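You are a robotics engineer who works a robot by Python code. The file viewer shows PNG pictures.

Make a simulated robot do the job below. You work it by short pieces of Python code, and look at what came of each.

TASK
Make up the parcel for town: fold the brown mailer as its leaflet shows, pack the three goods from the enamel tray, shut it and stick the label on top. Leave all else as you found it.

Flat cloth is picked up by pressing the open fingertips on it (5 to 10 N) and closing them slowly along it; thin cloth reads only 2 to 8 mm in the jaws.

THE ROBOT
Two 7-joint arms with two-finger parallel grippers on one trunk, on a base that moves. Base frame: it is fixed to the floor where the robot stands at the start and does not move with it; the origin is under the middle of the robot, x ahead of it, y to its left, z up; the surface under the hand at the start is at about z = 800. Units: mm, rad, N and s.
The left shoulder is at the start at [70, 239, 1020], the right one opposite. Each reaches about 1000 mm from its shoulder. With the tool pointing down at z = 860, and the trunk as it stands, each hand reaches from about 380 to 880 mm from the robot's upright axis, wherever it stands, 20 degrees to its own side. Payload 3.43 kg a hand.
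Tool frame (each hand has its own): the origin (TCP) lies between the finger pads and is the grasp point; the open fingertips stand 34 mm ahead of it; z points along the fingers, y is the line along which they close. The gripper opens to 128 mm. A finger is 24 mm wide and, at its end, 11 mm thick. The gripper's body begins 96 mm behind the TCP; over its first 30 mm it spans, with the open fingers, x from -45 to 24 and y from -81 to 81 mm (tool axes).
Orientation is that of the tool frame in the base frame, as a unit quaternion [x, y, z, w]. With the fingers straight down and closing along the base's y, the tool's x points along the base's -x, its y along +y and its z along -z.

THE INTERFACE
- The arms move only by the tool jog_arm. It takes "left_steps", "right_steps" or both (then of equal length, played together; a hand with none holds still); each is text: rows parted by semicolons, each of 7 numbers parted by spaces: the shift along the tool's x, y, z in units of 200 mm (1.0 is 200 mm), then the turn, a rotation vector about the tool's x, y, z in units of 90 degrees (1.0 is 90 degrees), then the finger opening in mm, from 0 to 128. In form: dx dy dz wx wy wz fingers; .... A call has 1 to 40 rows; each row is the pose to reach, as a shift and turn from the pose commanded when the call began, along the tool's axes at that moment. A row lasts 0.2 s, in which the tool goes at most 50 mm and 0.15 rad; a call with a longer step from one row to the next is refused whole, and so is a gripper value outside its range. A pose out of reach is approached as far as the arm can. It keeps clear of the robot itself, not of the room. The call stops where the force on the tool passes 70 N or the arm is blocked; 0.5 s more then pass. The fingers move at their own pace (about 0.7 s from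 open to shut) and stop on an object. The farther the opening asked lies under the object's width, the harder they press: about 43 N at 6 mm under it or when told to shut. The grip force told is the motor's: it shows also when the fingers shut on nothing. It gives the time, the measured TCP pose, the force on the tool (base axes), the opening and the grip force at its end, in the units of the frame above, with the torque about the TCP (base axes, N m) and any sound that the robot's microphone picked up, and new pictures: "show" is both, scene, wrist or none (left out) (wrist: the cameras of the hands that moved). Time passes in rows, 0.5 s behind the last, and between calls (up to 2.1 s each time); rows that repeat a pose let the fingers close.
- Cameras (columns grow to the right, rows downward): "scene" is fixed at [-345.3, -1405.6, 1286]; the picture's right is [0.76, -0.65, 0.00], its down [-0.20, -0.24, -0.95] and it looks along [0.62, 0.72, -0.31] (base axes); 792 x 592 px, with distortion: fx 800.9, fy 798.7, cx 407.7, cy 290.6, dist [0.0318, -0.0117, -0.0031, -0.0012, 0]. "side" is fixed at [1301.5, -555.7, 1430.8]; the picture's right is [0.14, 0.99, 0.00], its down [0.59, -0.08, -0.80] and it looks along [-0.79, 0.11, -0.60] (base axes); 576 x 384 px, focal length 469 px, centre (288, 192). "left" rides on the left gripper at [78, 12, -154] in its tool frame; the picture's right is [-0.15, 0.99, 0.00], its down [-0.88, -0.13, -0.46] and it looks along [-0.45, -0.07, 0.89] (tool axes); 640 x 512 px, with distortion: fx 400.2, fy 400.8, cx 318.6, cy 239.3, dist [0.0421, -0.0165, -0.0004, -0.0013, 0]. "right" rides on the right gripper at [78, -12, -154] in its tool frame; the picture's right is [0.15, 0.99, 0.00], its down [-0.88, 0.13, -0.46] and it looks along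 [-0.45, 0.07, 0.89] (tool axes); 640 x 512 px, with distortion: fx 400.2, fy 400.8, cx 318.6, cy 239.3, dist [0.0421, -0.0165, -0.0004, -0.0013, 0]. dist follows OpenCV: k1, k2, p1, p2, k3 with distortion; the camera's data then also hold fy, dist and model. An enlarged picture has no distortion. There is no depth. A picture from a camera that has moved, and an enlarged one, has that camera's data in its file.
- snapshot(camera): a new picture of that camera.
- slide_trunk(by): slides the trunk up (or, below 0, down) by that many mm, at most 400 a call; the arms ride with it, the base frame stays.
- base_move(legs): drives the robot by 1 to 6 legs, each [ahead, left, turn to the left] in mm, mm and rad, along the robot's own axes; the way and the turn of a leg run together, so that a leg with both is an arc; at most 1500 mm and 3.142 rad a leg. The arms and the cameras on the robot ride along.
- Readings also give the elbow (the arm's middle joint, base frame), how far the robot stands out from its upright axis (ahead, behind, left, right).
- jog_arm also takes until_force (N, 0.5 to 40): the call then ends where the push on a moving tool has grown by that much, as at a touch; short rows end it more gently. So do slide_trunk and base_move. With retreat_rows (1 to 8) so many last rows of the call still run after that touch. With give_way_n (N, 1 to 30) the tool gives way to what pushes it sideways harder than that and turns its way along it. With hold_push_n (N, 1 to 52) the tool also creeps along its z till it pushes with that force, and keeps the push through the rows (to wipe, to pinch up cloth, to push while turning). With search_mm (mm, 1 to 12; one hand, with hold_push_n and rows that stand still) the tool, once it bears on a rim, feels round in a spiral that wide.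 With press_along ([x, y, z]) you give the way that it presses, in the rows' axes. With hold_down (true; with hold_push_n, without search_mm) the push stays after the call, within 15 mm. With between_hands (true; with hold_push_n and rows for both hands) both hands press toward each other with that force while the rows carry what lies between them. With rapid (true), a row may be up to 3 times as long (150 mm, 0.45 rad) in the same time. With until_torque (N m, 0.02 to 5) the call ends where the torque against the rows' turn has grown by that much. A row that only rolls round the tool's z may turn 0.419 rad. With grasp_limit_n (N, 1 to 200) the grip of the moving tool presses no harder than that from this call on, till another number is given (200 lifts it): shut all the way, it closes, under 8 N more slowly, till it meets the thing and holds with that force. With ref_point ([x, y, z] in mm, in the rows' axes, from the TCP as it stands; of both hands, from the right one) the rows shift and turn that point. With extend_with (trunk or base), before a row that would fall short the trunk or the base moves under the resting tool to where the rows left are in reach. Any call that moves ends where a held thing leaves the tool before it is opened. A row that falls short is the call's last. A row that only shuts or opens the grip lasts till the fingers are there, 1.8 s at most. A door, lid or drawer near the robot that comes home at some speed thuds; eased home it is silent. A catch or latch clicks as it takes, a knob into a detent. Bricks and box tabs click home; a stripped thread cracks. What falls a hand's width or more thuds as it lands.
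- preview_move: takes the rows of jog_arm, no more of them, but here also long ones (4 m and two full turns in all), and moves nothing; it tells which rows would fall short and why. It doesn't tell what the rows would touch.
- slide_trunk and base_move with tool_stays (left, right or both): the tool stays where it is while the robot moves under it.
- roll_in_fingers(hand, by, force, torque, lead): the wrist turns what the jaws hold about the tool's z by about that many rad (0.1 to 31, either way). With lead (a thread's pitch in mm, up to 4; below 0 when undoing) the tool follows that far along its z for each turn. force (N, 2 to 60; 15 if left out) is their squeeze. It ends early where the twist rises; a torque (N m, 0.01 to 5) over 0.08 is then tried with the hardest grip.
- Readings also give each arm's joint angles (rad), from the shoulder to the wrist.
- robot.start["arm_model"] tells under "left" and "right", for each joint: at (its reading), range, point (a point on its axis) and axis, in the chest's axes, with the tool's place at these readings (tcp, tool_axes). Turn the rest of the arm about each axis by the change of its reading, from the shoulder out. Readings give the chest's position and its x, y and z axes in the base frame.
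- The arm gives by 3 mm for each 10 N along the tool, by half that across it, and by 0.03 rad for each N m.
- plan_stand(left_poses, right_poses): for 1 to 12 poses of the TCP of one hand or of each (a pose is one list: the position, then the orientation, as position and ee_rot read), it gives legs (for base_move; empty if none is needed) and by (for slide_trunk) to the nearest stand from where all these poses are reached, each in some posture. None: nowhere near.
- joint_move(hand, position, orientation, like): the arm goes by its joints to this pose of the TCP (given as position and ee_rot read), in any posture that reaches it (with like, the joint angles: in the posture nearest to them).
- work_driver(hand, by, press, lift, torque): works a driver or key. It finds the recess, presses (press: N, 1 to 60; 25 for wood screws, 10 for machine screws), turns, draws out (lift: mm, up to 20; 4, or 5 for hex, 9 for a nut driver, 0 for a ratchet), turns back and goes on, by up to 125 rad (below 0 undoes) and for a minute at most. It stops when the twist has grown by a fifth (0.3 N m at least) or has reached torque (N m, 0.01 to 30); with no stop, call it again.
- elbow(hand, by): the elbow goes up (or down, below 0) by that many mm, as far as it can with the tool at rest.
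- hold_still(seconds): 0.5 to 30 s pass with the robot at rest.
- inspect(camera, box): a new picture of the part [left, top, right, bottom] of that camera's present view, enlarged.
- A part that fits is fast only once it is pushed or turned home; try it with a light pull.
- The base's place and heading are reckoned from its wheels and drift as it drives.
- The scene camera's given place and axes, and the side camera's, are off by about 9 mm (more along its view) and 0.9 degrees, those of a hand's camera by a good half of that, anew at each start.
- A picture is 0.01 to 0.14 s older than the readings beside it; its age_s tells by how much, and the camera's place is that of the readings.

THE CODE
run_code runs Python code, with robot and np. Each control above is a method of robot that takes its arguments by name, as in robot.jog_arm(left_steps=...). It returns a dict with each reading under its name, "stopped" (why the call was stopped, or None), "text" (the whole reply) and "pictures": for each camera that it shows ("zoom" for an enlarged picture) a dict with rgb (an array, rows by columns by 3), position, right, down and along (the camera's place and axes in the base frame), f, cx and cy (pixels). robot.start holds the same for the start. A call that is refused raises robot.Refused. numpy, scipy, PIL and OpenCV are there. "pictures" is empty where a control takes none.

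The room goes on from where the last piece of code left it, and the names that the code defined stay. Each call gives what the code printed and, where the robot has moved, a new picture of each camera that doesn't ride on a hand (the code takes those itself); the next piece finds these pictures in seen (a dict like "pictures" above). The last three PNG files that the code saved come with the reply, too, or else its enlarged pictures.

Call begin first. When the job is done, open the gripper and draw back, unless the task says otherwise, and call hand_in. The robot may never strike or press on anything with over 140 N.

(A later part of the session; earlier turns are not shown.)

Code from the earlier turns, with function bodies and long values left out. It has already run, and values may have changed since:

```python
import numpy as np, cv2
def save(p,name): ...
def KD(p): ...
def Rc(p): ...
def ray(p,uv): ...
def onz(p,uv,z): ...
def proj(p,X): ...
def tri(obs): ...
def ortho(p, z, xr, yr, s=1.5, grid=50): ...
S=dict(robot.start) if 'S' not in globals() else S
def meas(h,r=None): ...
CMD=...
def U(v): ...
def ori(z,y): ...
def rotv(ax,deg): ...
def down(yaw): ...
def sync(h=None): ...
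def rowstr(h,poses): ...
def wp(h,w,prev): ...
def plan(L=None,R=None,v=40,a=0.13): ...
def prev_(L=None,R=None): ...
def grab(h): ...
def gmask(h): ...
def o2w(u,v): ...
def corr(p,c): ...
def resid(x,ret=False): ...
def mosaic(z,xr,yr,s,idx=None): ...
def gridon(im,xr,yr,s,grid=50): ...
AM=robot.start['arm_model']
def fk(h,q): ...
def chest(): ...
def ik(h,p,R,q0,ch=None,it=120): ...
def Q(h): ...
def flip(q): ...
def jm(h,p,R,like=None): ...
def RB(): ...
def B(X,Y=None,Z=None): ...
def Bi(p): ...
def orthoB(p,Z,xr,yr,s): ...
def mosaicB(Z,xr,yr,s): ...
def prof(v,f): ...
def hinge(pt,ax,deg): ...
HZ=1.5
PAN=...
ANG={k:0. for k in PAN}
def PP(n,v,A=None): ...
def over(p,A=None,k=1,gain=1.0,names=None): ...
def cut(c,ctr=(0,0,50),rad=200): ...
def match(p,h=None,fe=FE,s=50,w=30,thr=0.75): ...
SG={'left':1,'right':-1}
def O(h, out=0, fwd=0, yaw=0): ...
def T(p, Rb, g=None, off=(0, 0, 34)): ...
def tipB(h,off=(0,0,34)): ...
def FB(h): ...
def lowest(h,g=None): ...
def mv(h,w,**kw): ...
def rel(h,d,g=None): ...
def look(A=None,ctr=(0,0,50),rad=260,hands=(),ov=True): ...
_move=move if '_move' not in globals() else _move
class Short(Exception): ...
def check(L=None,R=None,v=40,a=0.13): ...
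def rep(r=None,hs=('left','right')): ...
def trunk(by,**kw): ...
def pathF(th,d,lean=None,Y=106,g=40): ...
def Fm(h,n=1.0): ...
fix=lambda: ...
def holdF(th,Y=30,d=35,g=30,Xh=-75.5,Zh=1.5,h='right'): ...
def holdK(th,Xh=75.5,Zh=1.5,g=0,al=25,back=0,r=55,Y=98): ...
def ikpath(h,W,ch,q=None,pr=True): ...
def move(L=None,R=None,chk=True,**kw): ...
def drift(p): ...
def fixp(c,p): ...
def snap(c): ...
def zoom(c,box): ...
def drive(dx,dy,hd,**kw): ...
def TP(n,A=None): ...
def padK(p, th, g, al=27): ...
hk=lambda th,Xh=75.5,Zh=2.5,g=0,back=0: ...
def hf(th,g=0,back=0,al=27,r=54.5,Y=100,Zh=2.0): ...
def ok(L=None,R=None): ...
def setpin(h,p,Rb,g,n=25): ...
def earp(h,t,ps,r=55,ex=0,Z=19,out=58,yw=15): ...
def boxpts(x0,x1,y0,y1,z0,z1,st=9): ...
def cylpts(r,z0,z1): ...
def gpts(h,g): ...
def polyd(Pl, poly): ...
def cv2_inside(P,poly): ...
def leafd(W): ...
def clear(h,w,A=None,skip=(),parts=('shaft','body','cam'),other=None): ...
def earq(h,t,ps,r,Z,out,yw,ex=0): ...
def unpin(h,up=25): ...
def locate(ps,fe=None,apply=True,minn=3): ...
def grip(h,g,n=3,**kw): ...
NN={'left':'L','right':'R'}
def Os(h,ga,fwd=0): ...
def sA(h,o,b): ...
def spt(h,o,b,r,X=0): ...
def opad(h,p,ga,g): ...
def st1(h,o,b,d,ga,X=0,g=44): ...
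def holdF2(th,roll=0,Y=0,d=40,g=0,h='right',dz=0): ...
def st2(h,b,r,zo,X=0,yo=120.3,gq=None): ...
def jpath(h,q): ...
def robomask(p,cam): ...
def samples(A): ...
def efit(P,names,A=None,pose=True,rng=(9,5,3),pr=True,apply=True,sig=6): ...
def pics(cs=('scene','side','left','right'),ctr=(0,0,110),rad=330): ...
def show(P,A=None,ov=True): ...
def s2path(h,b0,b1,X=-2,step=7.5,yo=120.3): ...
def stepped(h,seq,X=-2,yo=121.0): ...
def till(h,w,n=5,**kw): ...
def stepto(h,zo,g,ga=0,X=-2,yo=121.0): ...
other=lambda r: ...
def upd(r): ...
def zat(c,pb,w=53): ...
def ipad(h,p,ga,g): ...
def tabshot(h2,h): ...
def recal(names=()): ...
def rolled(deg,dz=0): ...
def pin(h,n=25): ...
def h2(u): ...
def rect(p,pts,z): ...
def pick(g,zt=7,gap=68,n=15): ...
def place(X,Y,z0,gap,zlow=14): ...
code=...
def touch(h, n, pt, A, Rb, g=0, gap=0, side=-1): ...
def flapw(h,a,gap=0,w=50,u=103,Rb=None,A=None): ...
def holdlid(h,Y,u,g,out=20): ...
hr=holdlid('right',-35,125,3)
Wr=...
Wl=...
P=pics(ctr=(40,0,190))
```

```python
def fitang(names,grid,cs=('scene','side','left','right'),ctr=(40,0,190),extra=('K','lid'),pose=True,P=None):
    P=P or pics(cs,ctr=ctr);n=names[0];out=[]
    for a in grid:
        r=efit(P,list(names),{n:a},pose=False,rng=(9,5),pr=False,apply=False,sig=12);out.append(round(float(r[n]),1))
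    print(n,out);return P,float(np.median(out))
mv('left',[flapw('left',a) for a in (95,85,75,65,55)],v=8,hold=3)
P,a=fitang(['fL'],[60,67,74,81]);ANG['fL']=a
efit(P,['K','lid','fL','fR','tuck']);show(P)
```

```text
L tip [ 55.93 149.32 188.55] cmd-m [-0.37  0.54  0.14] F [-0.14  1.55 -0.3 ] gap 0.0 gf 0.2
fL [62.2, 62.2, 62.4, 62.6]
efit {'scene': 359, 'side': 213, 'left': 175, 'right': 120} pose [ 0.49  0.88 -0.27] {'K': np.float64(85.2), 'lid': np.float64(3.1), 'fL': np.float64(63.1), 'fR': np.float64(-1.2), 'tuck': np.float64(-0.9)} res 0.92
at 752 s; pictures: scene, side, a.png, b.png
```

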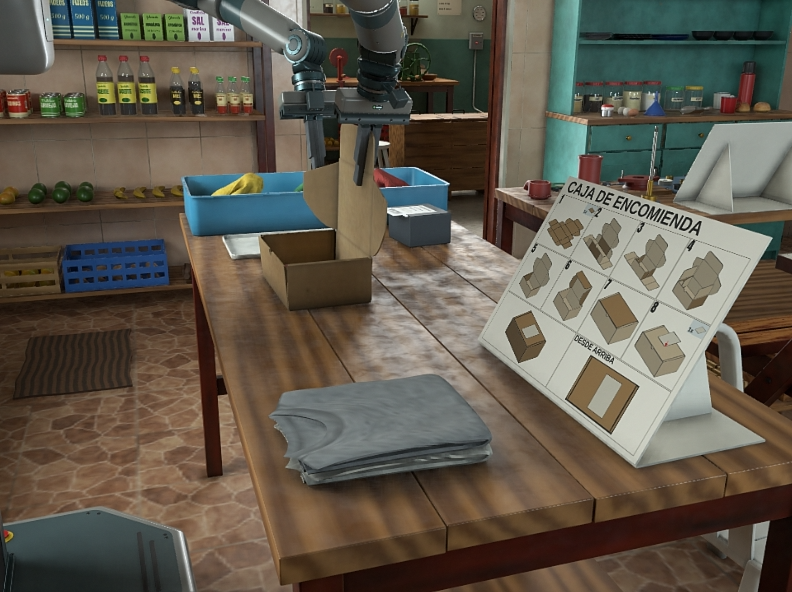

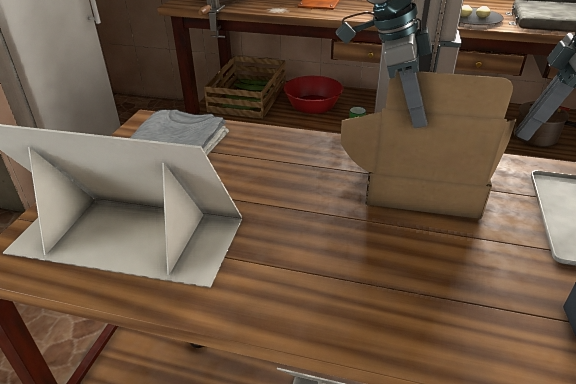

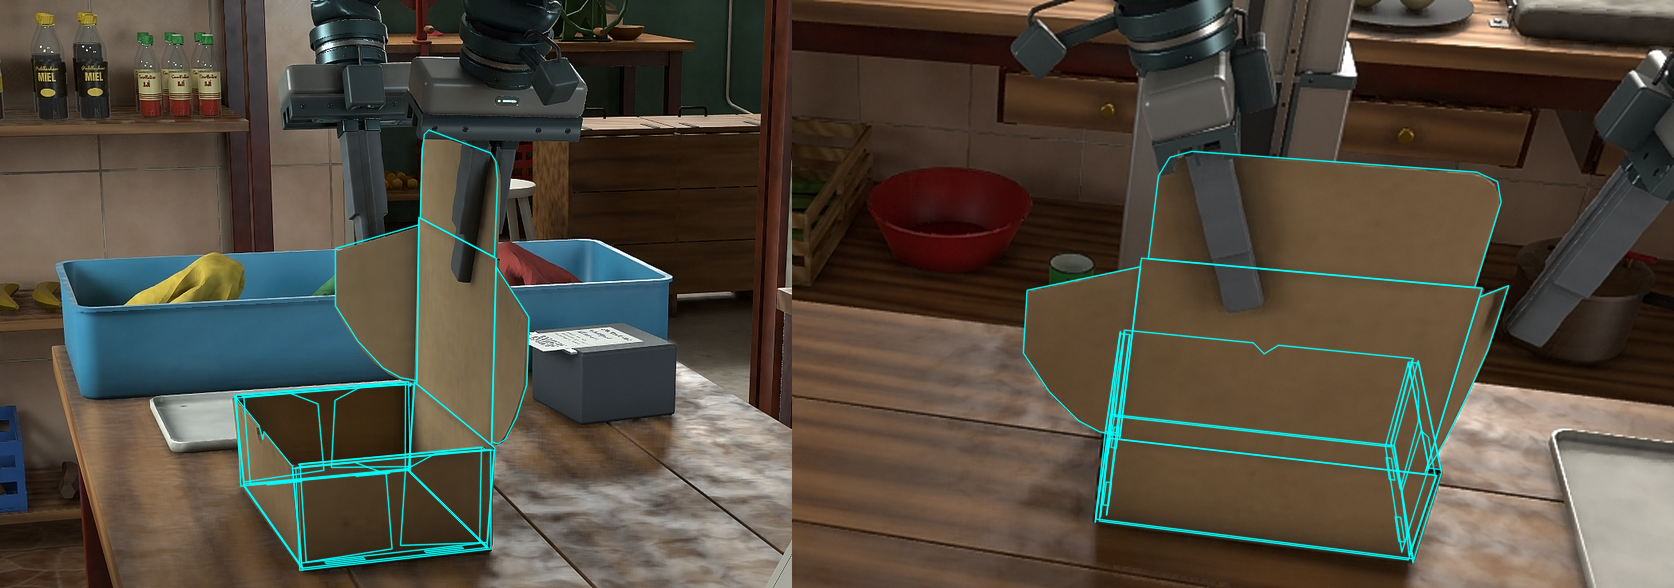

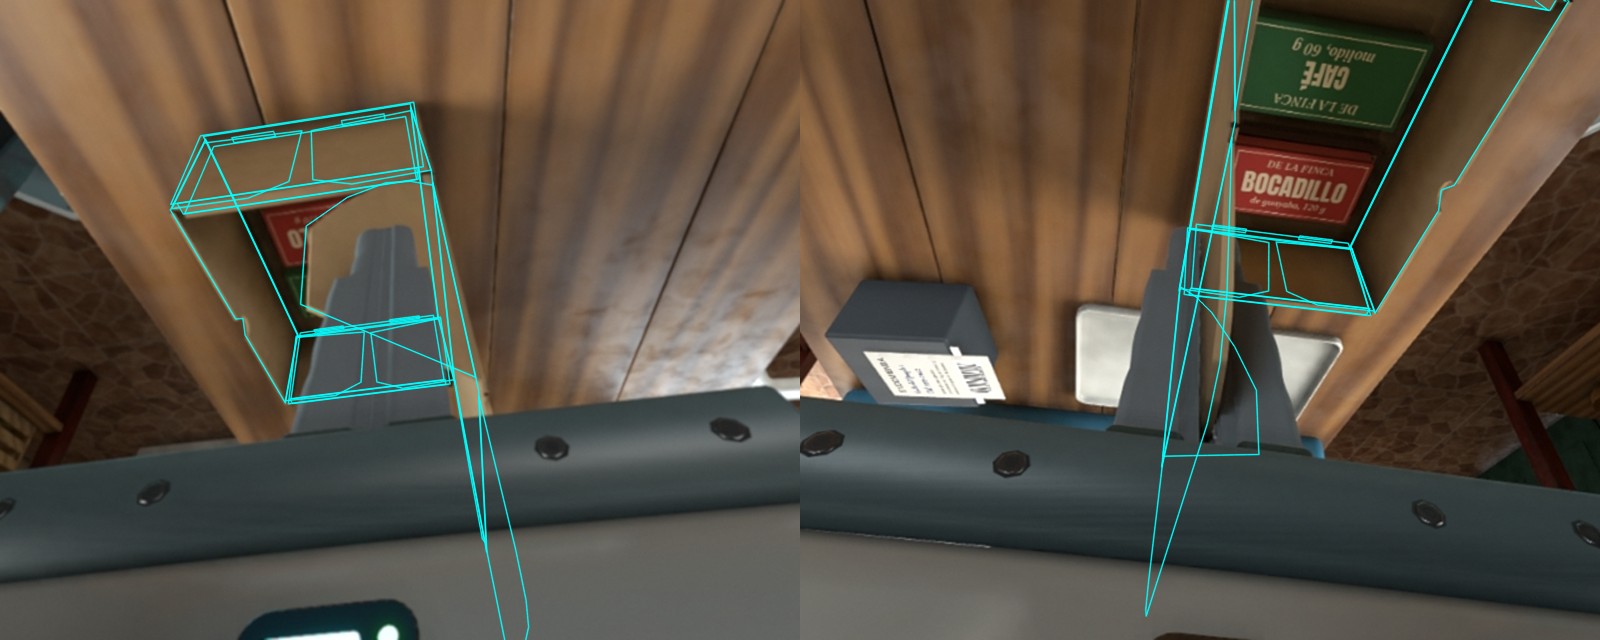

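```python
mv('left',[flapw('left',a) for a in (65,80,95,105,112,117)],v=8,hold=3)
P,a=fitang(['fL'],[105,112],cs=('scene','left'))
mv('left',[flapw('left',a) for a in (105,90,75,62)],v=8,hold=3)
P,a=fitang(['fL'],[70,77,84]);ANG['fL']=a
# swap roles: left hand up, over the lid
Wl=[flapw('left',55,15),T((75,190,270),O('left',20,0),0),T((85,125,350),O('left',20,0),30)]
hl=holdlid('left',35,125,3)
Wr=[holdlid('right',-35,125,30),holdlid('right',-72,245,30),T((115,-150,330),O('right',20,0),10),T((115,-175,255),O('right',20,0),0),flapw('right',0,12)]
print(ok(L=Wl+[holdlid('left',72,245,30),hl]),ok(R=Wr+[flapw('right',a) for a in range(0,141,10)]))
for w in Wl: print(clear('left',w,parts=('tip','shaft','body','cam'),other=(*CMD['right'],3)))
for w in Wr: print(clear('right',w,parts=('tip','shaft','body','cam'),other=Wl[-1]))
for a in (90,110,120,130,135): print(a,clear('right',flapw('right',a),{'fR':a},other=hl))
```

```text
L tip [ 34.82  99.64 188.84] cmd-m [-1.3  -0.19  0.35] F [0.75 4.01 0.6 ] gap 0.0 gf 0.4
fL [115.5, 115.5]
L tip [ 50.24 145.71 187.87] cmd-m [-1.14 -0.18  0.89] F [-0.26  0.12 -0.6 ] gap 0.0 gf 0.1
fL [73.4, 73.9, 74.3]
ok ok
tip-fL 31, tip-lid 44, shaft-fL 46
tip-tuck 75, tip-lid 81, tip-fL 83
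tip-tuck 50, shaft-tuck 89, tip-lid 115
shaft-tuck 12, tip-tuck 13, tip-lid 13
tip-tuck 18, shaft-tuck 53, tip-lid 91
tip-tuck 49, shaft-tuck 84, tip-lid 104
tip-fR 49, tip-tuck 62, tip-lid 63
tip-fR 11, shaft-fR 16, tip-lid 40
90 shaft-fR 18, shaft-lid 34, shaft-tuck 37
110 shaft-fR 16, body-tuck 31, shaft-lid 33
120 shaft-fR 15, body-tuck 24, shaft-lid 32
130 shaft-fR 14, body-tuck 17, shaft-lid 30
135 shaft-fR 13, body-tuck 14, shaft-lid 28
at 756 s; pictures: scene, side, 1119_zoom.png, 1123_zoom.png, 1124_zoom.png
```

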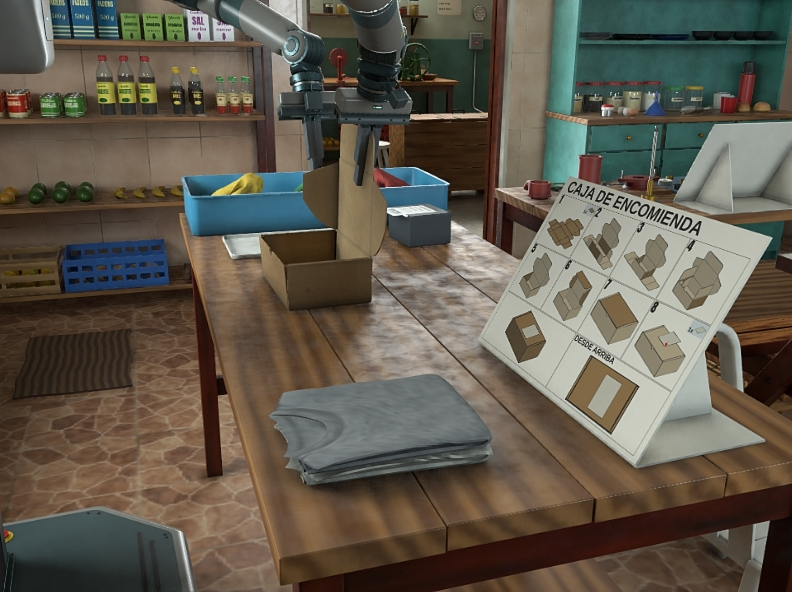

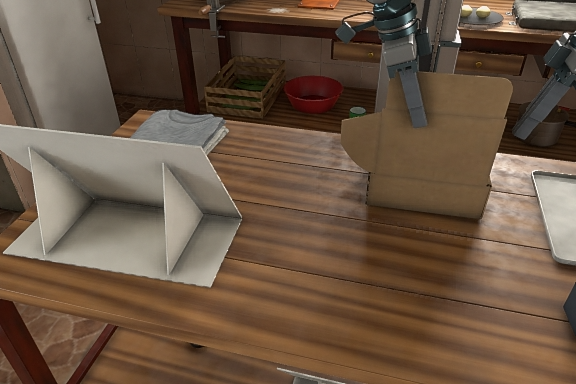

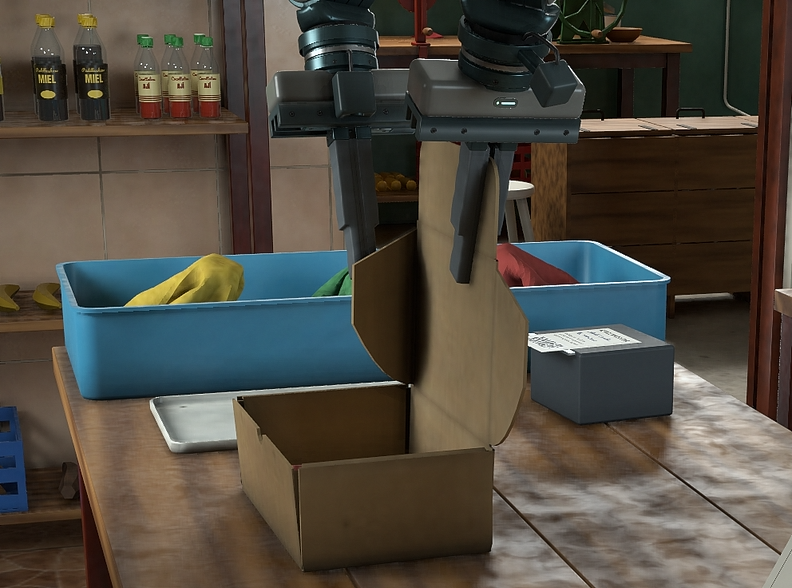

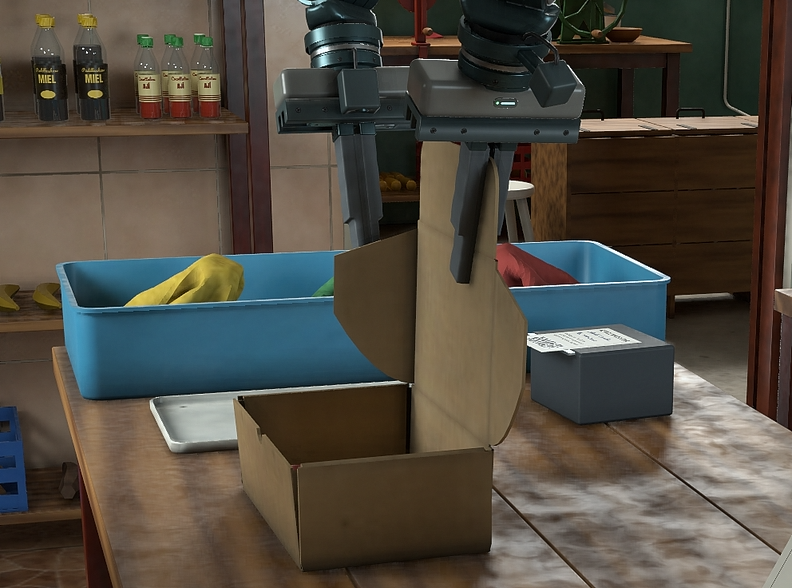

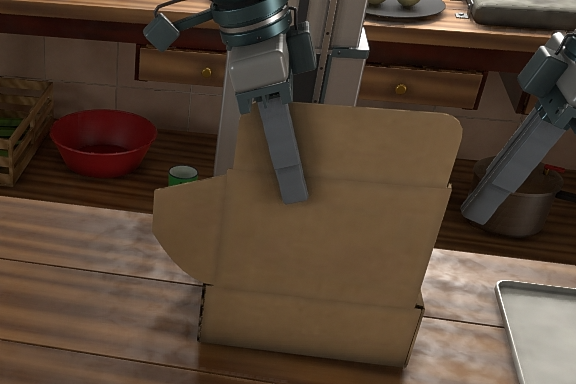

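```python
mv('left',Wl,q=True)
grip('right',30,n=4)
mv('right',Wr[:2],v=25,q=True);mv('right',Wr[2:4],q=True,hold=1)
P=pics(ctr=(40,0,190));efit(P,['K','lid','fL','fR','tuck'])
mv('right',[flapw('right',0,12)],v=20,hold=1)
mv('left',[holdlid('left',72,245,30)],v=25,hold=2,q=True)
r=_move(L=[holdlid('left',35,125,30)],v=12,until_force=3)
grip('left',0,n=6,grasp_limit_n=20);rep(S)
P=pics(ctr=(40,0,190));efit(P,['K','lid','fL','fR','tuck']);show(P)
```

```text
efit {'scene': 408, 'side': 196, 'left': 334, 'right': 242} pose [1.48 0.32 0.09] {'K': np.float64(84.5), 'lid': np.float64(4.3), 'fL': np.float64(77.9), 'fR': np.float64(0.9), 'tuck': np.float64(-1.2)} res 0.98
R tip [ 110.71 -157.88  186.03] cmd-m [0.44 0.72 1.01] F [ 0.49  0.4  -0.4 ] gap 0.0 gf 33.2
L tip [ 86.57  33.73 206.46] cmd-m [0.02 1.34 3.13] F [ 0.64 -0.29 -1.  ] gap 29.7 gf 0.1
L tip [ 86.54  33.34 206.44] cmd-m [0.22 1.74 3.13] F [0.78 0.18 2.3 ] gap 2.5 gf 22.8
R tip [ 110.35 -158.34  186.06] cmd-m [0.85 0.98 0.81] F [-0.31 -0.33 -0.7 ] gap 0.0 gf 33.4
efit {'scene': 360, 'side': 176, 'left': 134, 'right': 225} pose [ 1.33 -0.32 -0.14] {'K': np.float64(85.1), 'lid': np.float64(4.2), 'fL': np.float64(77.6), 'fR': np.float64(1.9), 'tuck': np.float64(-1.5)} res 0.90
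at 775 s; pictures: scene, side, a.png, b.png
```

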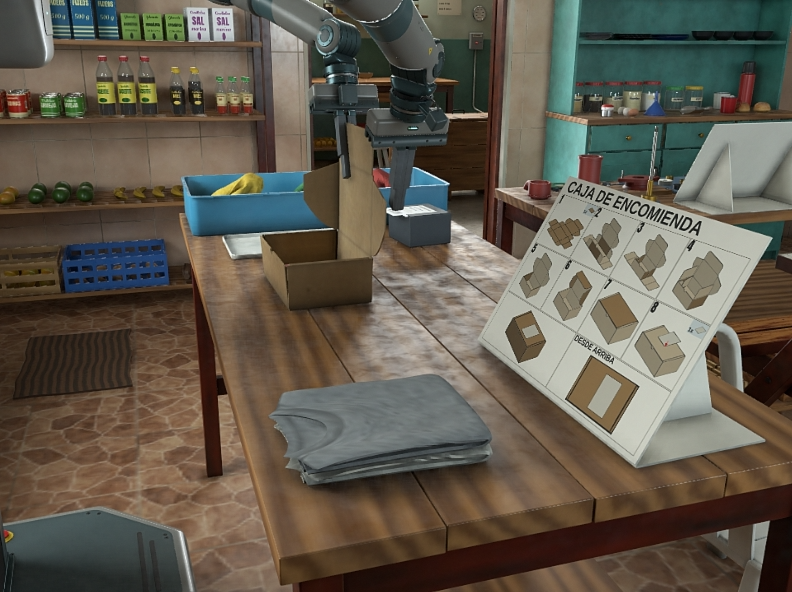

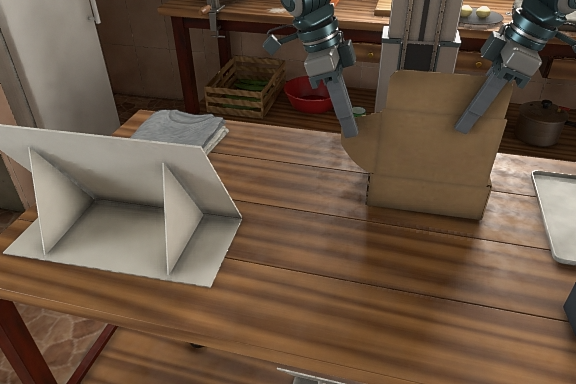

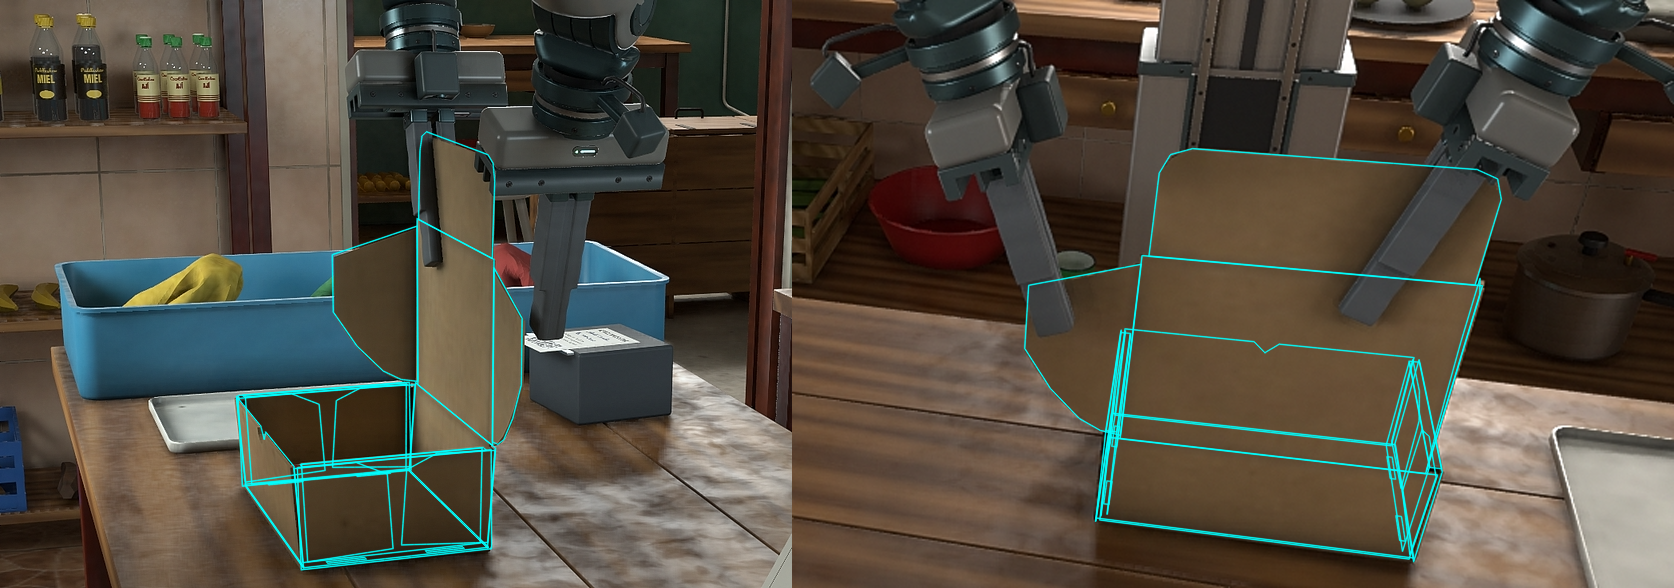

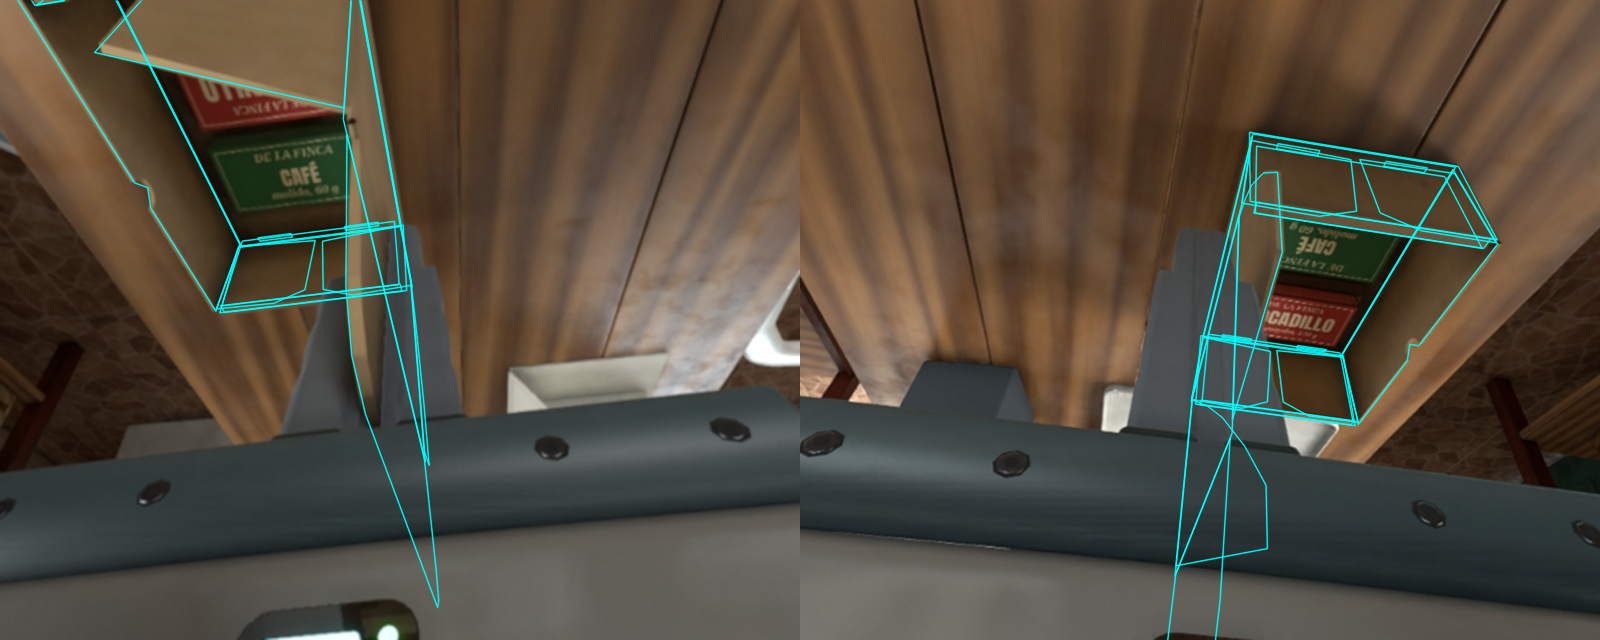

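```python
mv('right',[flapw('right',a) for a in list(range(0,121,10))+[125,130]],v=8,hold=3)
rep(S,['left'])
P,a=fitang(['fR'],[118,126],cs=('scene','right'))
mv('right',[flapw('right',a) for a in (120,105,90,75)],v=8,hold=3)
P,a=fitang(['fR'],[82,89,96]);ANG['fR']=a
efit(P,['K','lid','fL','fR','tuck']);show(P)
```

```text
R tip [ 34.48 -89.12 188.02] cmd-m [0.43 0.93 0.24] F [ 0.52 -3.11  1.1 ] gap 0.0 gf 33.8
L tip [ 84.01  36.47 208.18] cmd-m [ 0.22 -1.16  1.43] F [-0.75  3.14 -0.5 ] gap 2.5 gf 22.4
fR [122.8, 122.8]
R tip [  38.78 -133.6   188.17] cmd-m [ 0.37 -1.22  0.08] F [ 0.13 -0.06 -0.4 ] gap 0.0 gf 33.5
fR [78.3, 83.1, 83.2]
efit {'scene': 348, 'side': 192, 'left': 131, 'right': 198} pose [ 0.64  0.8  -0.32] {'K': np.float64(85.3), 'lid': np.float64(4.0), 'fL': np.float64(79.5), 'fR': np.float64(78.3), 'tuck': np.float64(-1.0)} res 0.91
at 783 s; pictures: scene, side, a.png, b.png
```

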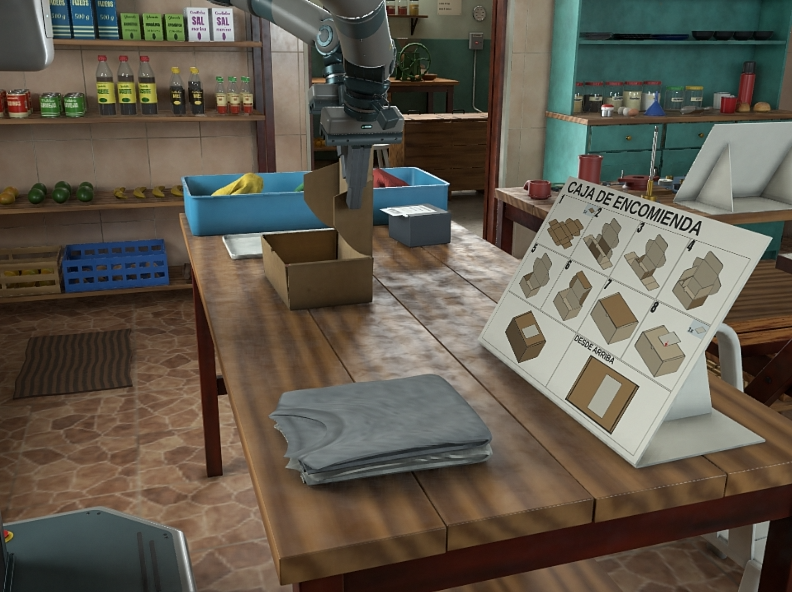

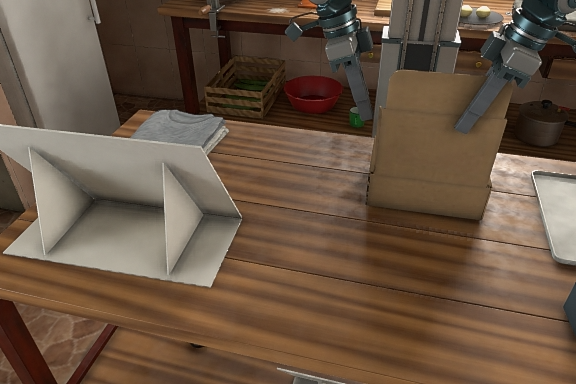

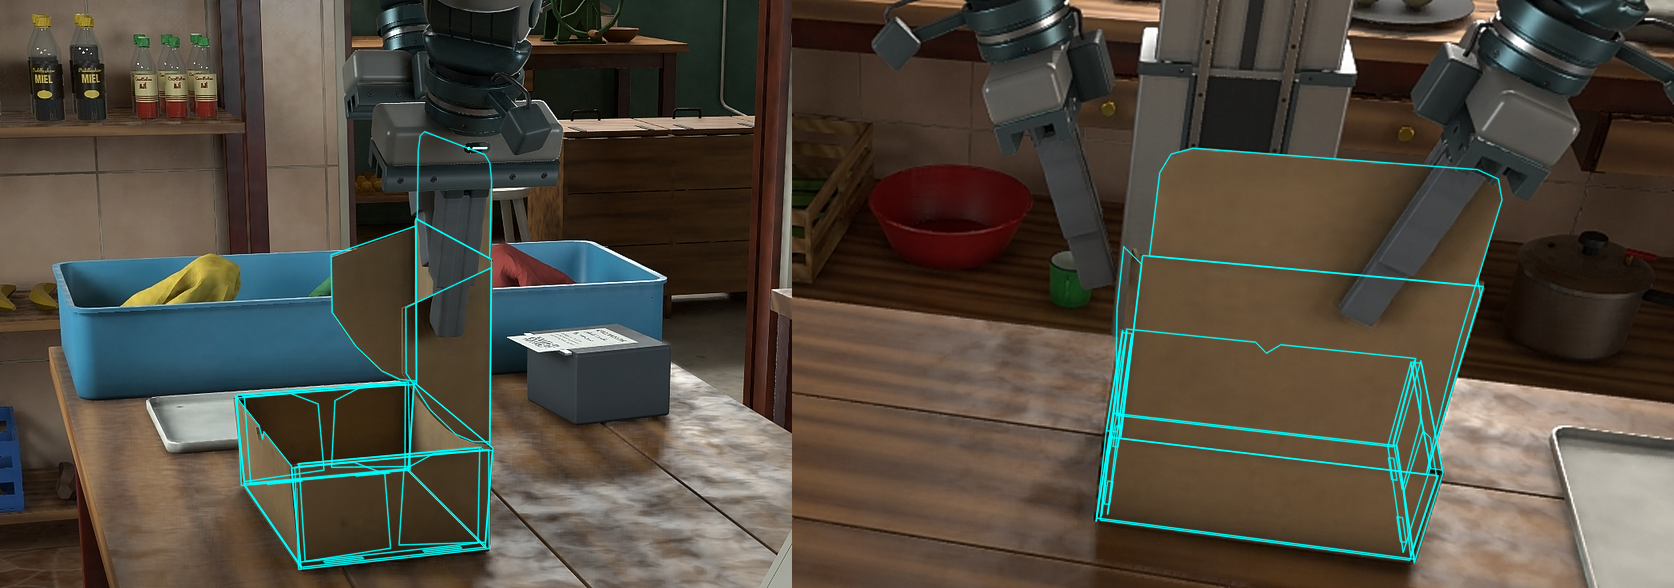

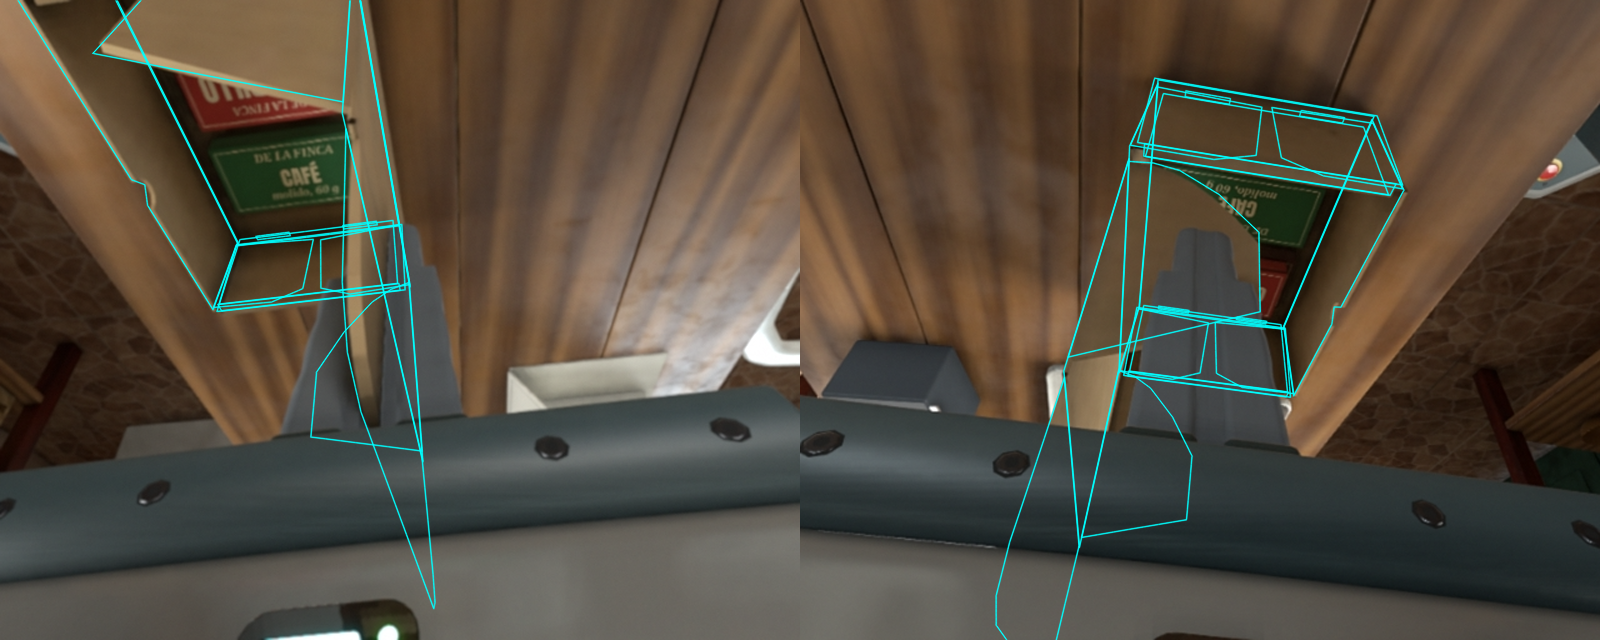

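```python
print(clear('right',flapw('right',139),{'fR':135},other=(*CMD['left'],3)))
mv('right',[flapw('right',a) for a in (85,100,115,125,132,138)],v=8,hold=5)
mv('right',[flapw('right',a) for a in (125,110,95,80)],v=8,hold=1,q=True)
mv('right',[rel('right',(0,-15,0)),T((35,-160,230),O('right',20,0),0),T((20,-110,255),Os('right',8),60)],hold=3)
pr=snap('right');z1=zat('right',(30,-108,170),110)
save(np.hstack([over(pr,{'fR':90},1.5),over(z1,{'fR':90},1.5)]),'b.png')
P,a=fitang(['fR'],[85,91,97]);ANG['fR']=a
save(over(cut('side',(40,-60,160),130),{'fR':90},2),'a.png')
```

```text
shaft-fR 10, body-tuck 12, shaft-lid 26
R tip [ 37.31 -78.89 189.02] cmd-m [-0.84 -2.4  -0.75] F [ 0.58 -1.81  0.6 ] gap 0.0 gf 33.3
R tip [  20.55 -109.42  255.02] cmd-m [-0.78 -0.44 -0.03] F [ 0.17  0.39 -0.6 ] gap 59.5 gf 0.1
fR [79.0, 93.7, 93.7]
at 792 s; pictures: scene, side, b.png, a.png
```

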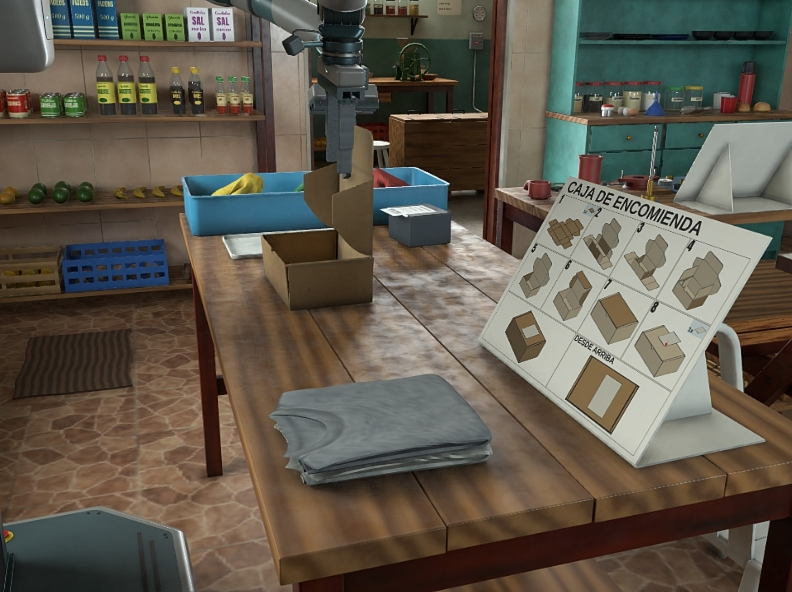

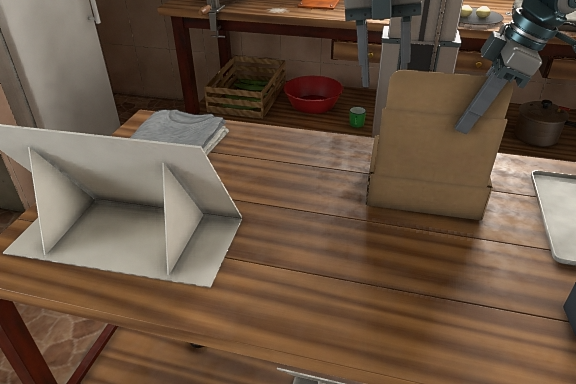

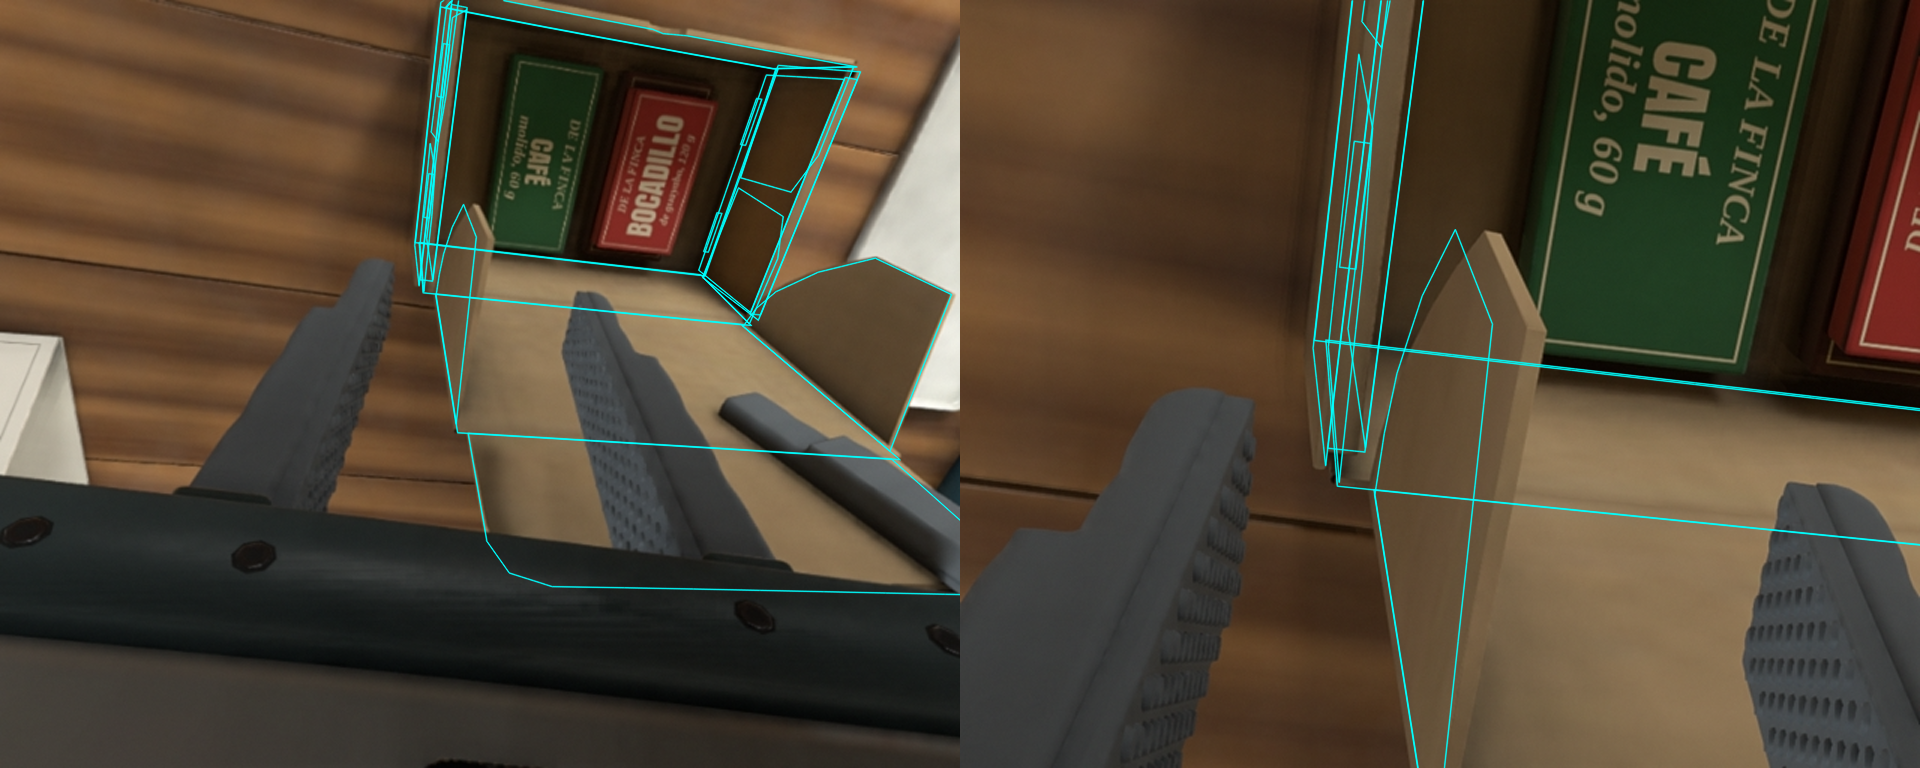

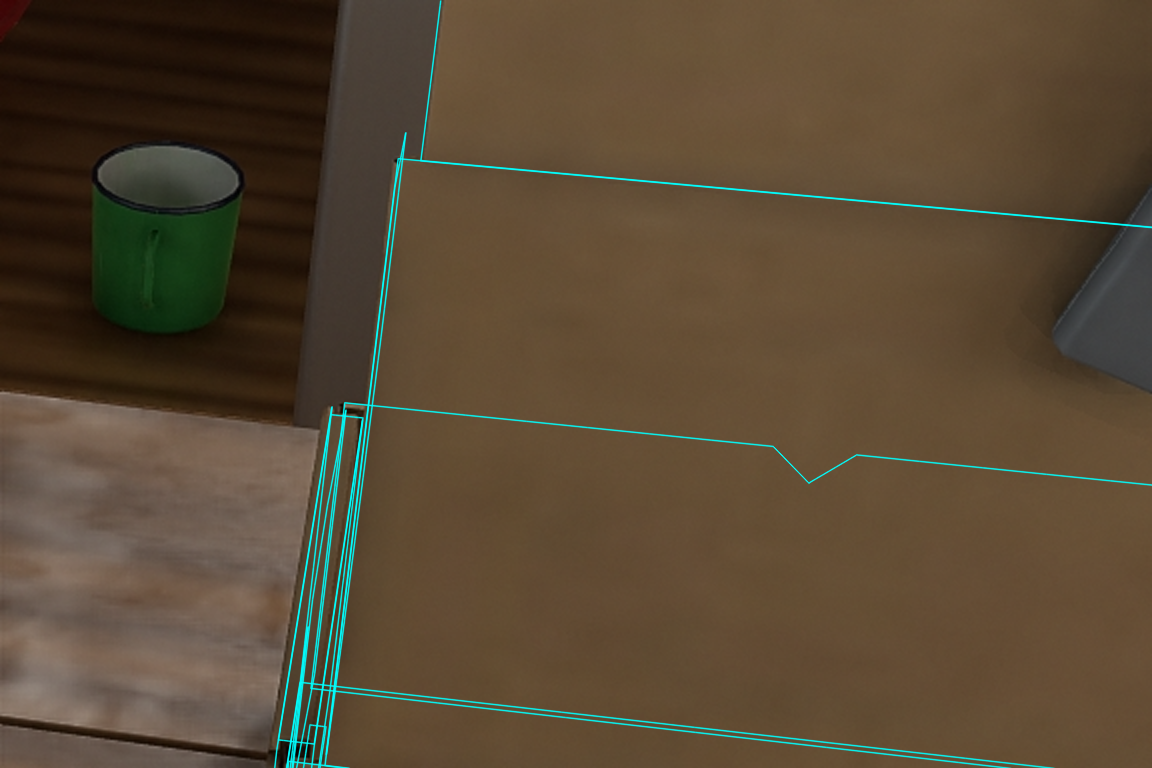

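```python
ANG['fR']=95.5
def ikp(h,W):
    q=Q(h)
    for w in W:
        q,e,m,el=ik(h,w[0],w[1],q);print(q.round(2),'err %.1f margin %.2f'%(e,m),'elbow',Bi(el).round(0))
def tuckw(h,th,g,out=20,Y=20,s=22,A=None):
    A={**ANG,**(A or {}),'tuck':th};return T(PP('tuck',(308.5+s,Y,HZ),A),O(h,out,90-A['K']-A['lid']-th),g)
print(np.array(AM['left']['range']).T, Q('left'))
for out in (20,40):
    W=[tuckw('left',t,3,out) for t in range(0,106,15)]
    print(out,ok(L=W));ikp('left',W)
    print([clear('left',w,{'tuck':t},skip=('tuck',),parts=('tip','shaft','body','cam')) for w,t in list(zip(W,range(0,106,15)))[-2:]])
```

```text
[[-1.15 -0.4  -2.57  0.03 -2.86 -2.01 -3.  ]
 [ 2.97  2.57  2.57  2.51  2.86  2.01  3.  ]] [ 1.51  0.47 -1.9   1.56  1.74 -0.93 -0.58]
20 ok
[ 1.36  0.48 -1.53  1.58  1.57 -1.22 -0.53] err 0.0 margin 0.79 elbow [-99. 393. 535.]
[ 1.29  0.56 -1.49  1.84  1.2  -1.16 -0.34] err 0.0 margin 0.67 elbow [-120.  422.  510.]
[ 1.17  0.6  -1.46  2.03  0.79 -1.17 -0.2 ] err 0.0 margin 0.48 elbow [-143.  438.  473.]
[ 1.    0.62 -1.43  2.15  0.36 -1.21 -0.15] err 0.0 margin 0.36 elbow [-176.  444.  419.]
[ 0.77  0.62 -1.36  2.18 -0.07 -1.17 -0.2 ] err 0.0 margin 0.33 elbow [-227.  442.  354.]
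[ 0.55  0.6  -1.28  2.11 -0.51 -1.01 -0.19] err 0.0 margin 0.40 elbow [-286.  434.  302.]
[ 0.37  0.55 -1.19  1.96 -1.01 -0.82 -0.01] err 0.0 margin 0.56 elbow [-337.  416.  264.]
[ 0.32  0.49 -1.18  1.74 -1.58 -0.81  0.37] err 0.0 margin 0.78 elbow [-352.  394.  247.]
['tip-lid 16, shaft-lid 54, shaft-fL 64', 'tip-lid 13, body-F 31, body-oL 32']
40 ok
[ 1.18  0.61 -1.35  1.58  1.73 -1.03 -0.79] err 0.0 margin 0.94 elbow [-143.  441.  478.]
[ 1.09  0.68 -1.3   1.79  1.41 -0.9  -0.7 ] err 0.0 margin 0.72 elbow [-171.  467.  457.]
[ 0.97  0.73 -1.27  1.95  1.04 -0.79 -0.61] err 0.0 margin 0.56 elbow [-202.  484.  430.]
[ 0.81  0.75 -1.21  2.05  0.65 -0.7  -0.56] err 0.0 margin 0.47 elbow [-238.  490.  392.]
[ 0.61  0.74 -1.12  2.07  0.27 -0.58 -0.55] err 0.0 margin 0.45 elbow [-283.  486.  347.]
[ 0.4   0.68 -0.98  2.01 -0.1  -0.39 -0.57] err 0.0 margin 0.50 elbow [-336.  467.  299.]
[ 0.18  0.55 -0.76  1.89 -0.43 -0.11 -0.62] err 0.0 margin 0.62 elbow [-395.  420.  248.]
[ 0.03  0.32 -0.47  1.7  -0.63  0.3  -0.78] err 0.0 margin 0.73 elbow [-442.  337.  205.]
['tip-lid 13, body-fL 31, shaft-fL 32', 'tip-lid 9, body-fL 13, shaft-fL 25']
at 792 s; pictures: scene, side
```

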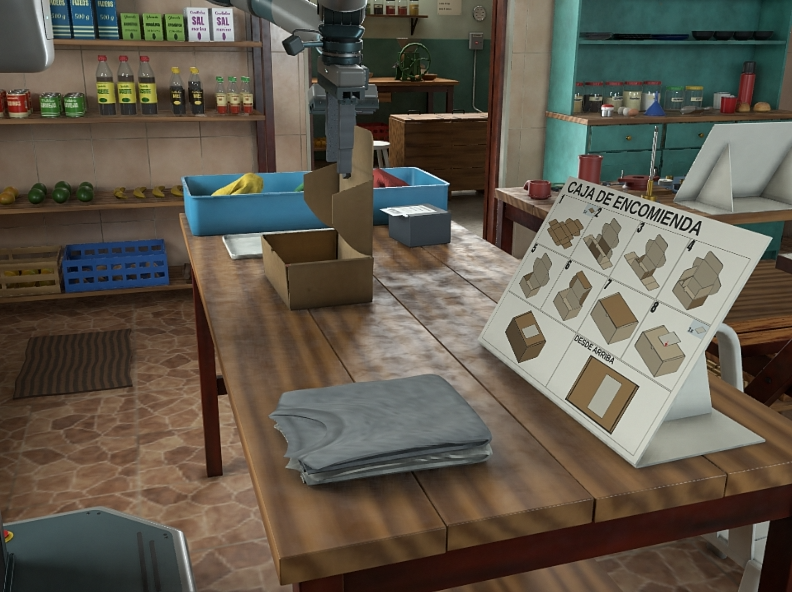

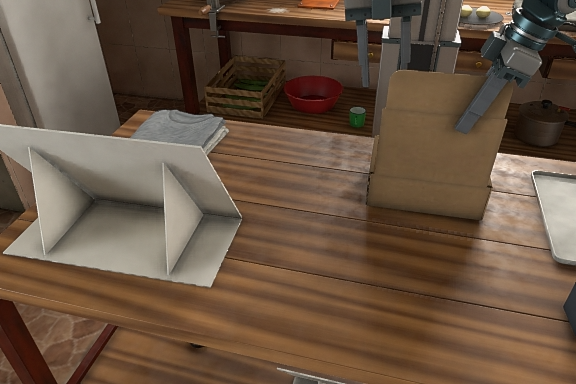

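```python
mv('right',[T((20,-240,270),Os('right',15),0)],q=True)
grip('left',24,n=4)
mv('left',[tuckw('left',0,24,20,Y=35,s=22)],v=12,q=True,hold=1)
P=pics(ctr=(40,0,190));efit(P,['K','lid','fL','fR','tuck','F'])
mv('left',[tuckw('left',ANG['tuck'],24,20,Y=15,s=22)],v=12,q=True,hold=1)
grip('left',0,n=6);rep(S,['left'])
mv('left',[tuckw('left',t,0,20,Y=15) for t in (10,20,30,40,50)],v=10,a=0.07)
ANG['tuck']=50
P=pics(ctr=(40,0,190));efit(P,['K','lid','fL','fR','tuck','F'],apply=False);show(P)
```

```text
efit {'scene': 365, 'side': 190, 'left': 157, 'right': 346} pose [ 1.13 -0.6   0.07] {'K': np.float64(86.2), 'lid': np.float64(2.9), 'fL': np.float64(79.1), 'fR': np.float64(94.5), 'tuck': np.float64(-0.5), 'F': np.float64(86.0)} res 0.85
L tip [ 84.62  13.32 257.4 ] cmd-m [-0.06  1.32 -0.78] F [ 1.37 -1.08  0.1 ] gap 2.3 gf 22.7
L tip [ 64.75  15.7  249.54] cmd-m [ 1.43 -1.18 -1.  ] F [-1.54  1.24  4.8 ] gap 2.3 gf 22.8
efit {'scene': 356, 'side': 196, 'left': 185, 'right': 358} pose [ 7.85  1.98 -0.19] {'K': np.float64(86.7), 'lid': np.float64(5.3), 'fL': np.float64(80.9), 'fR': np.float64(94.7), 'tuck': np.float64(46.9), 'F': np.float64(86.1)} res 0.79
at 804 s; pictures: scene, side, a.png, b.png
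```

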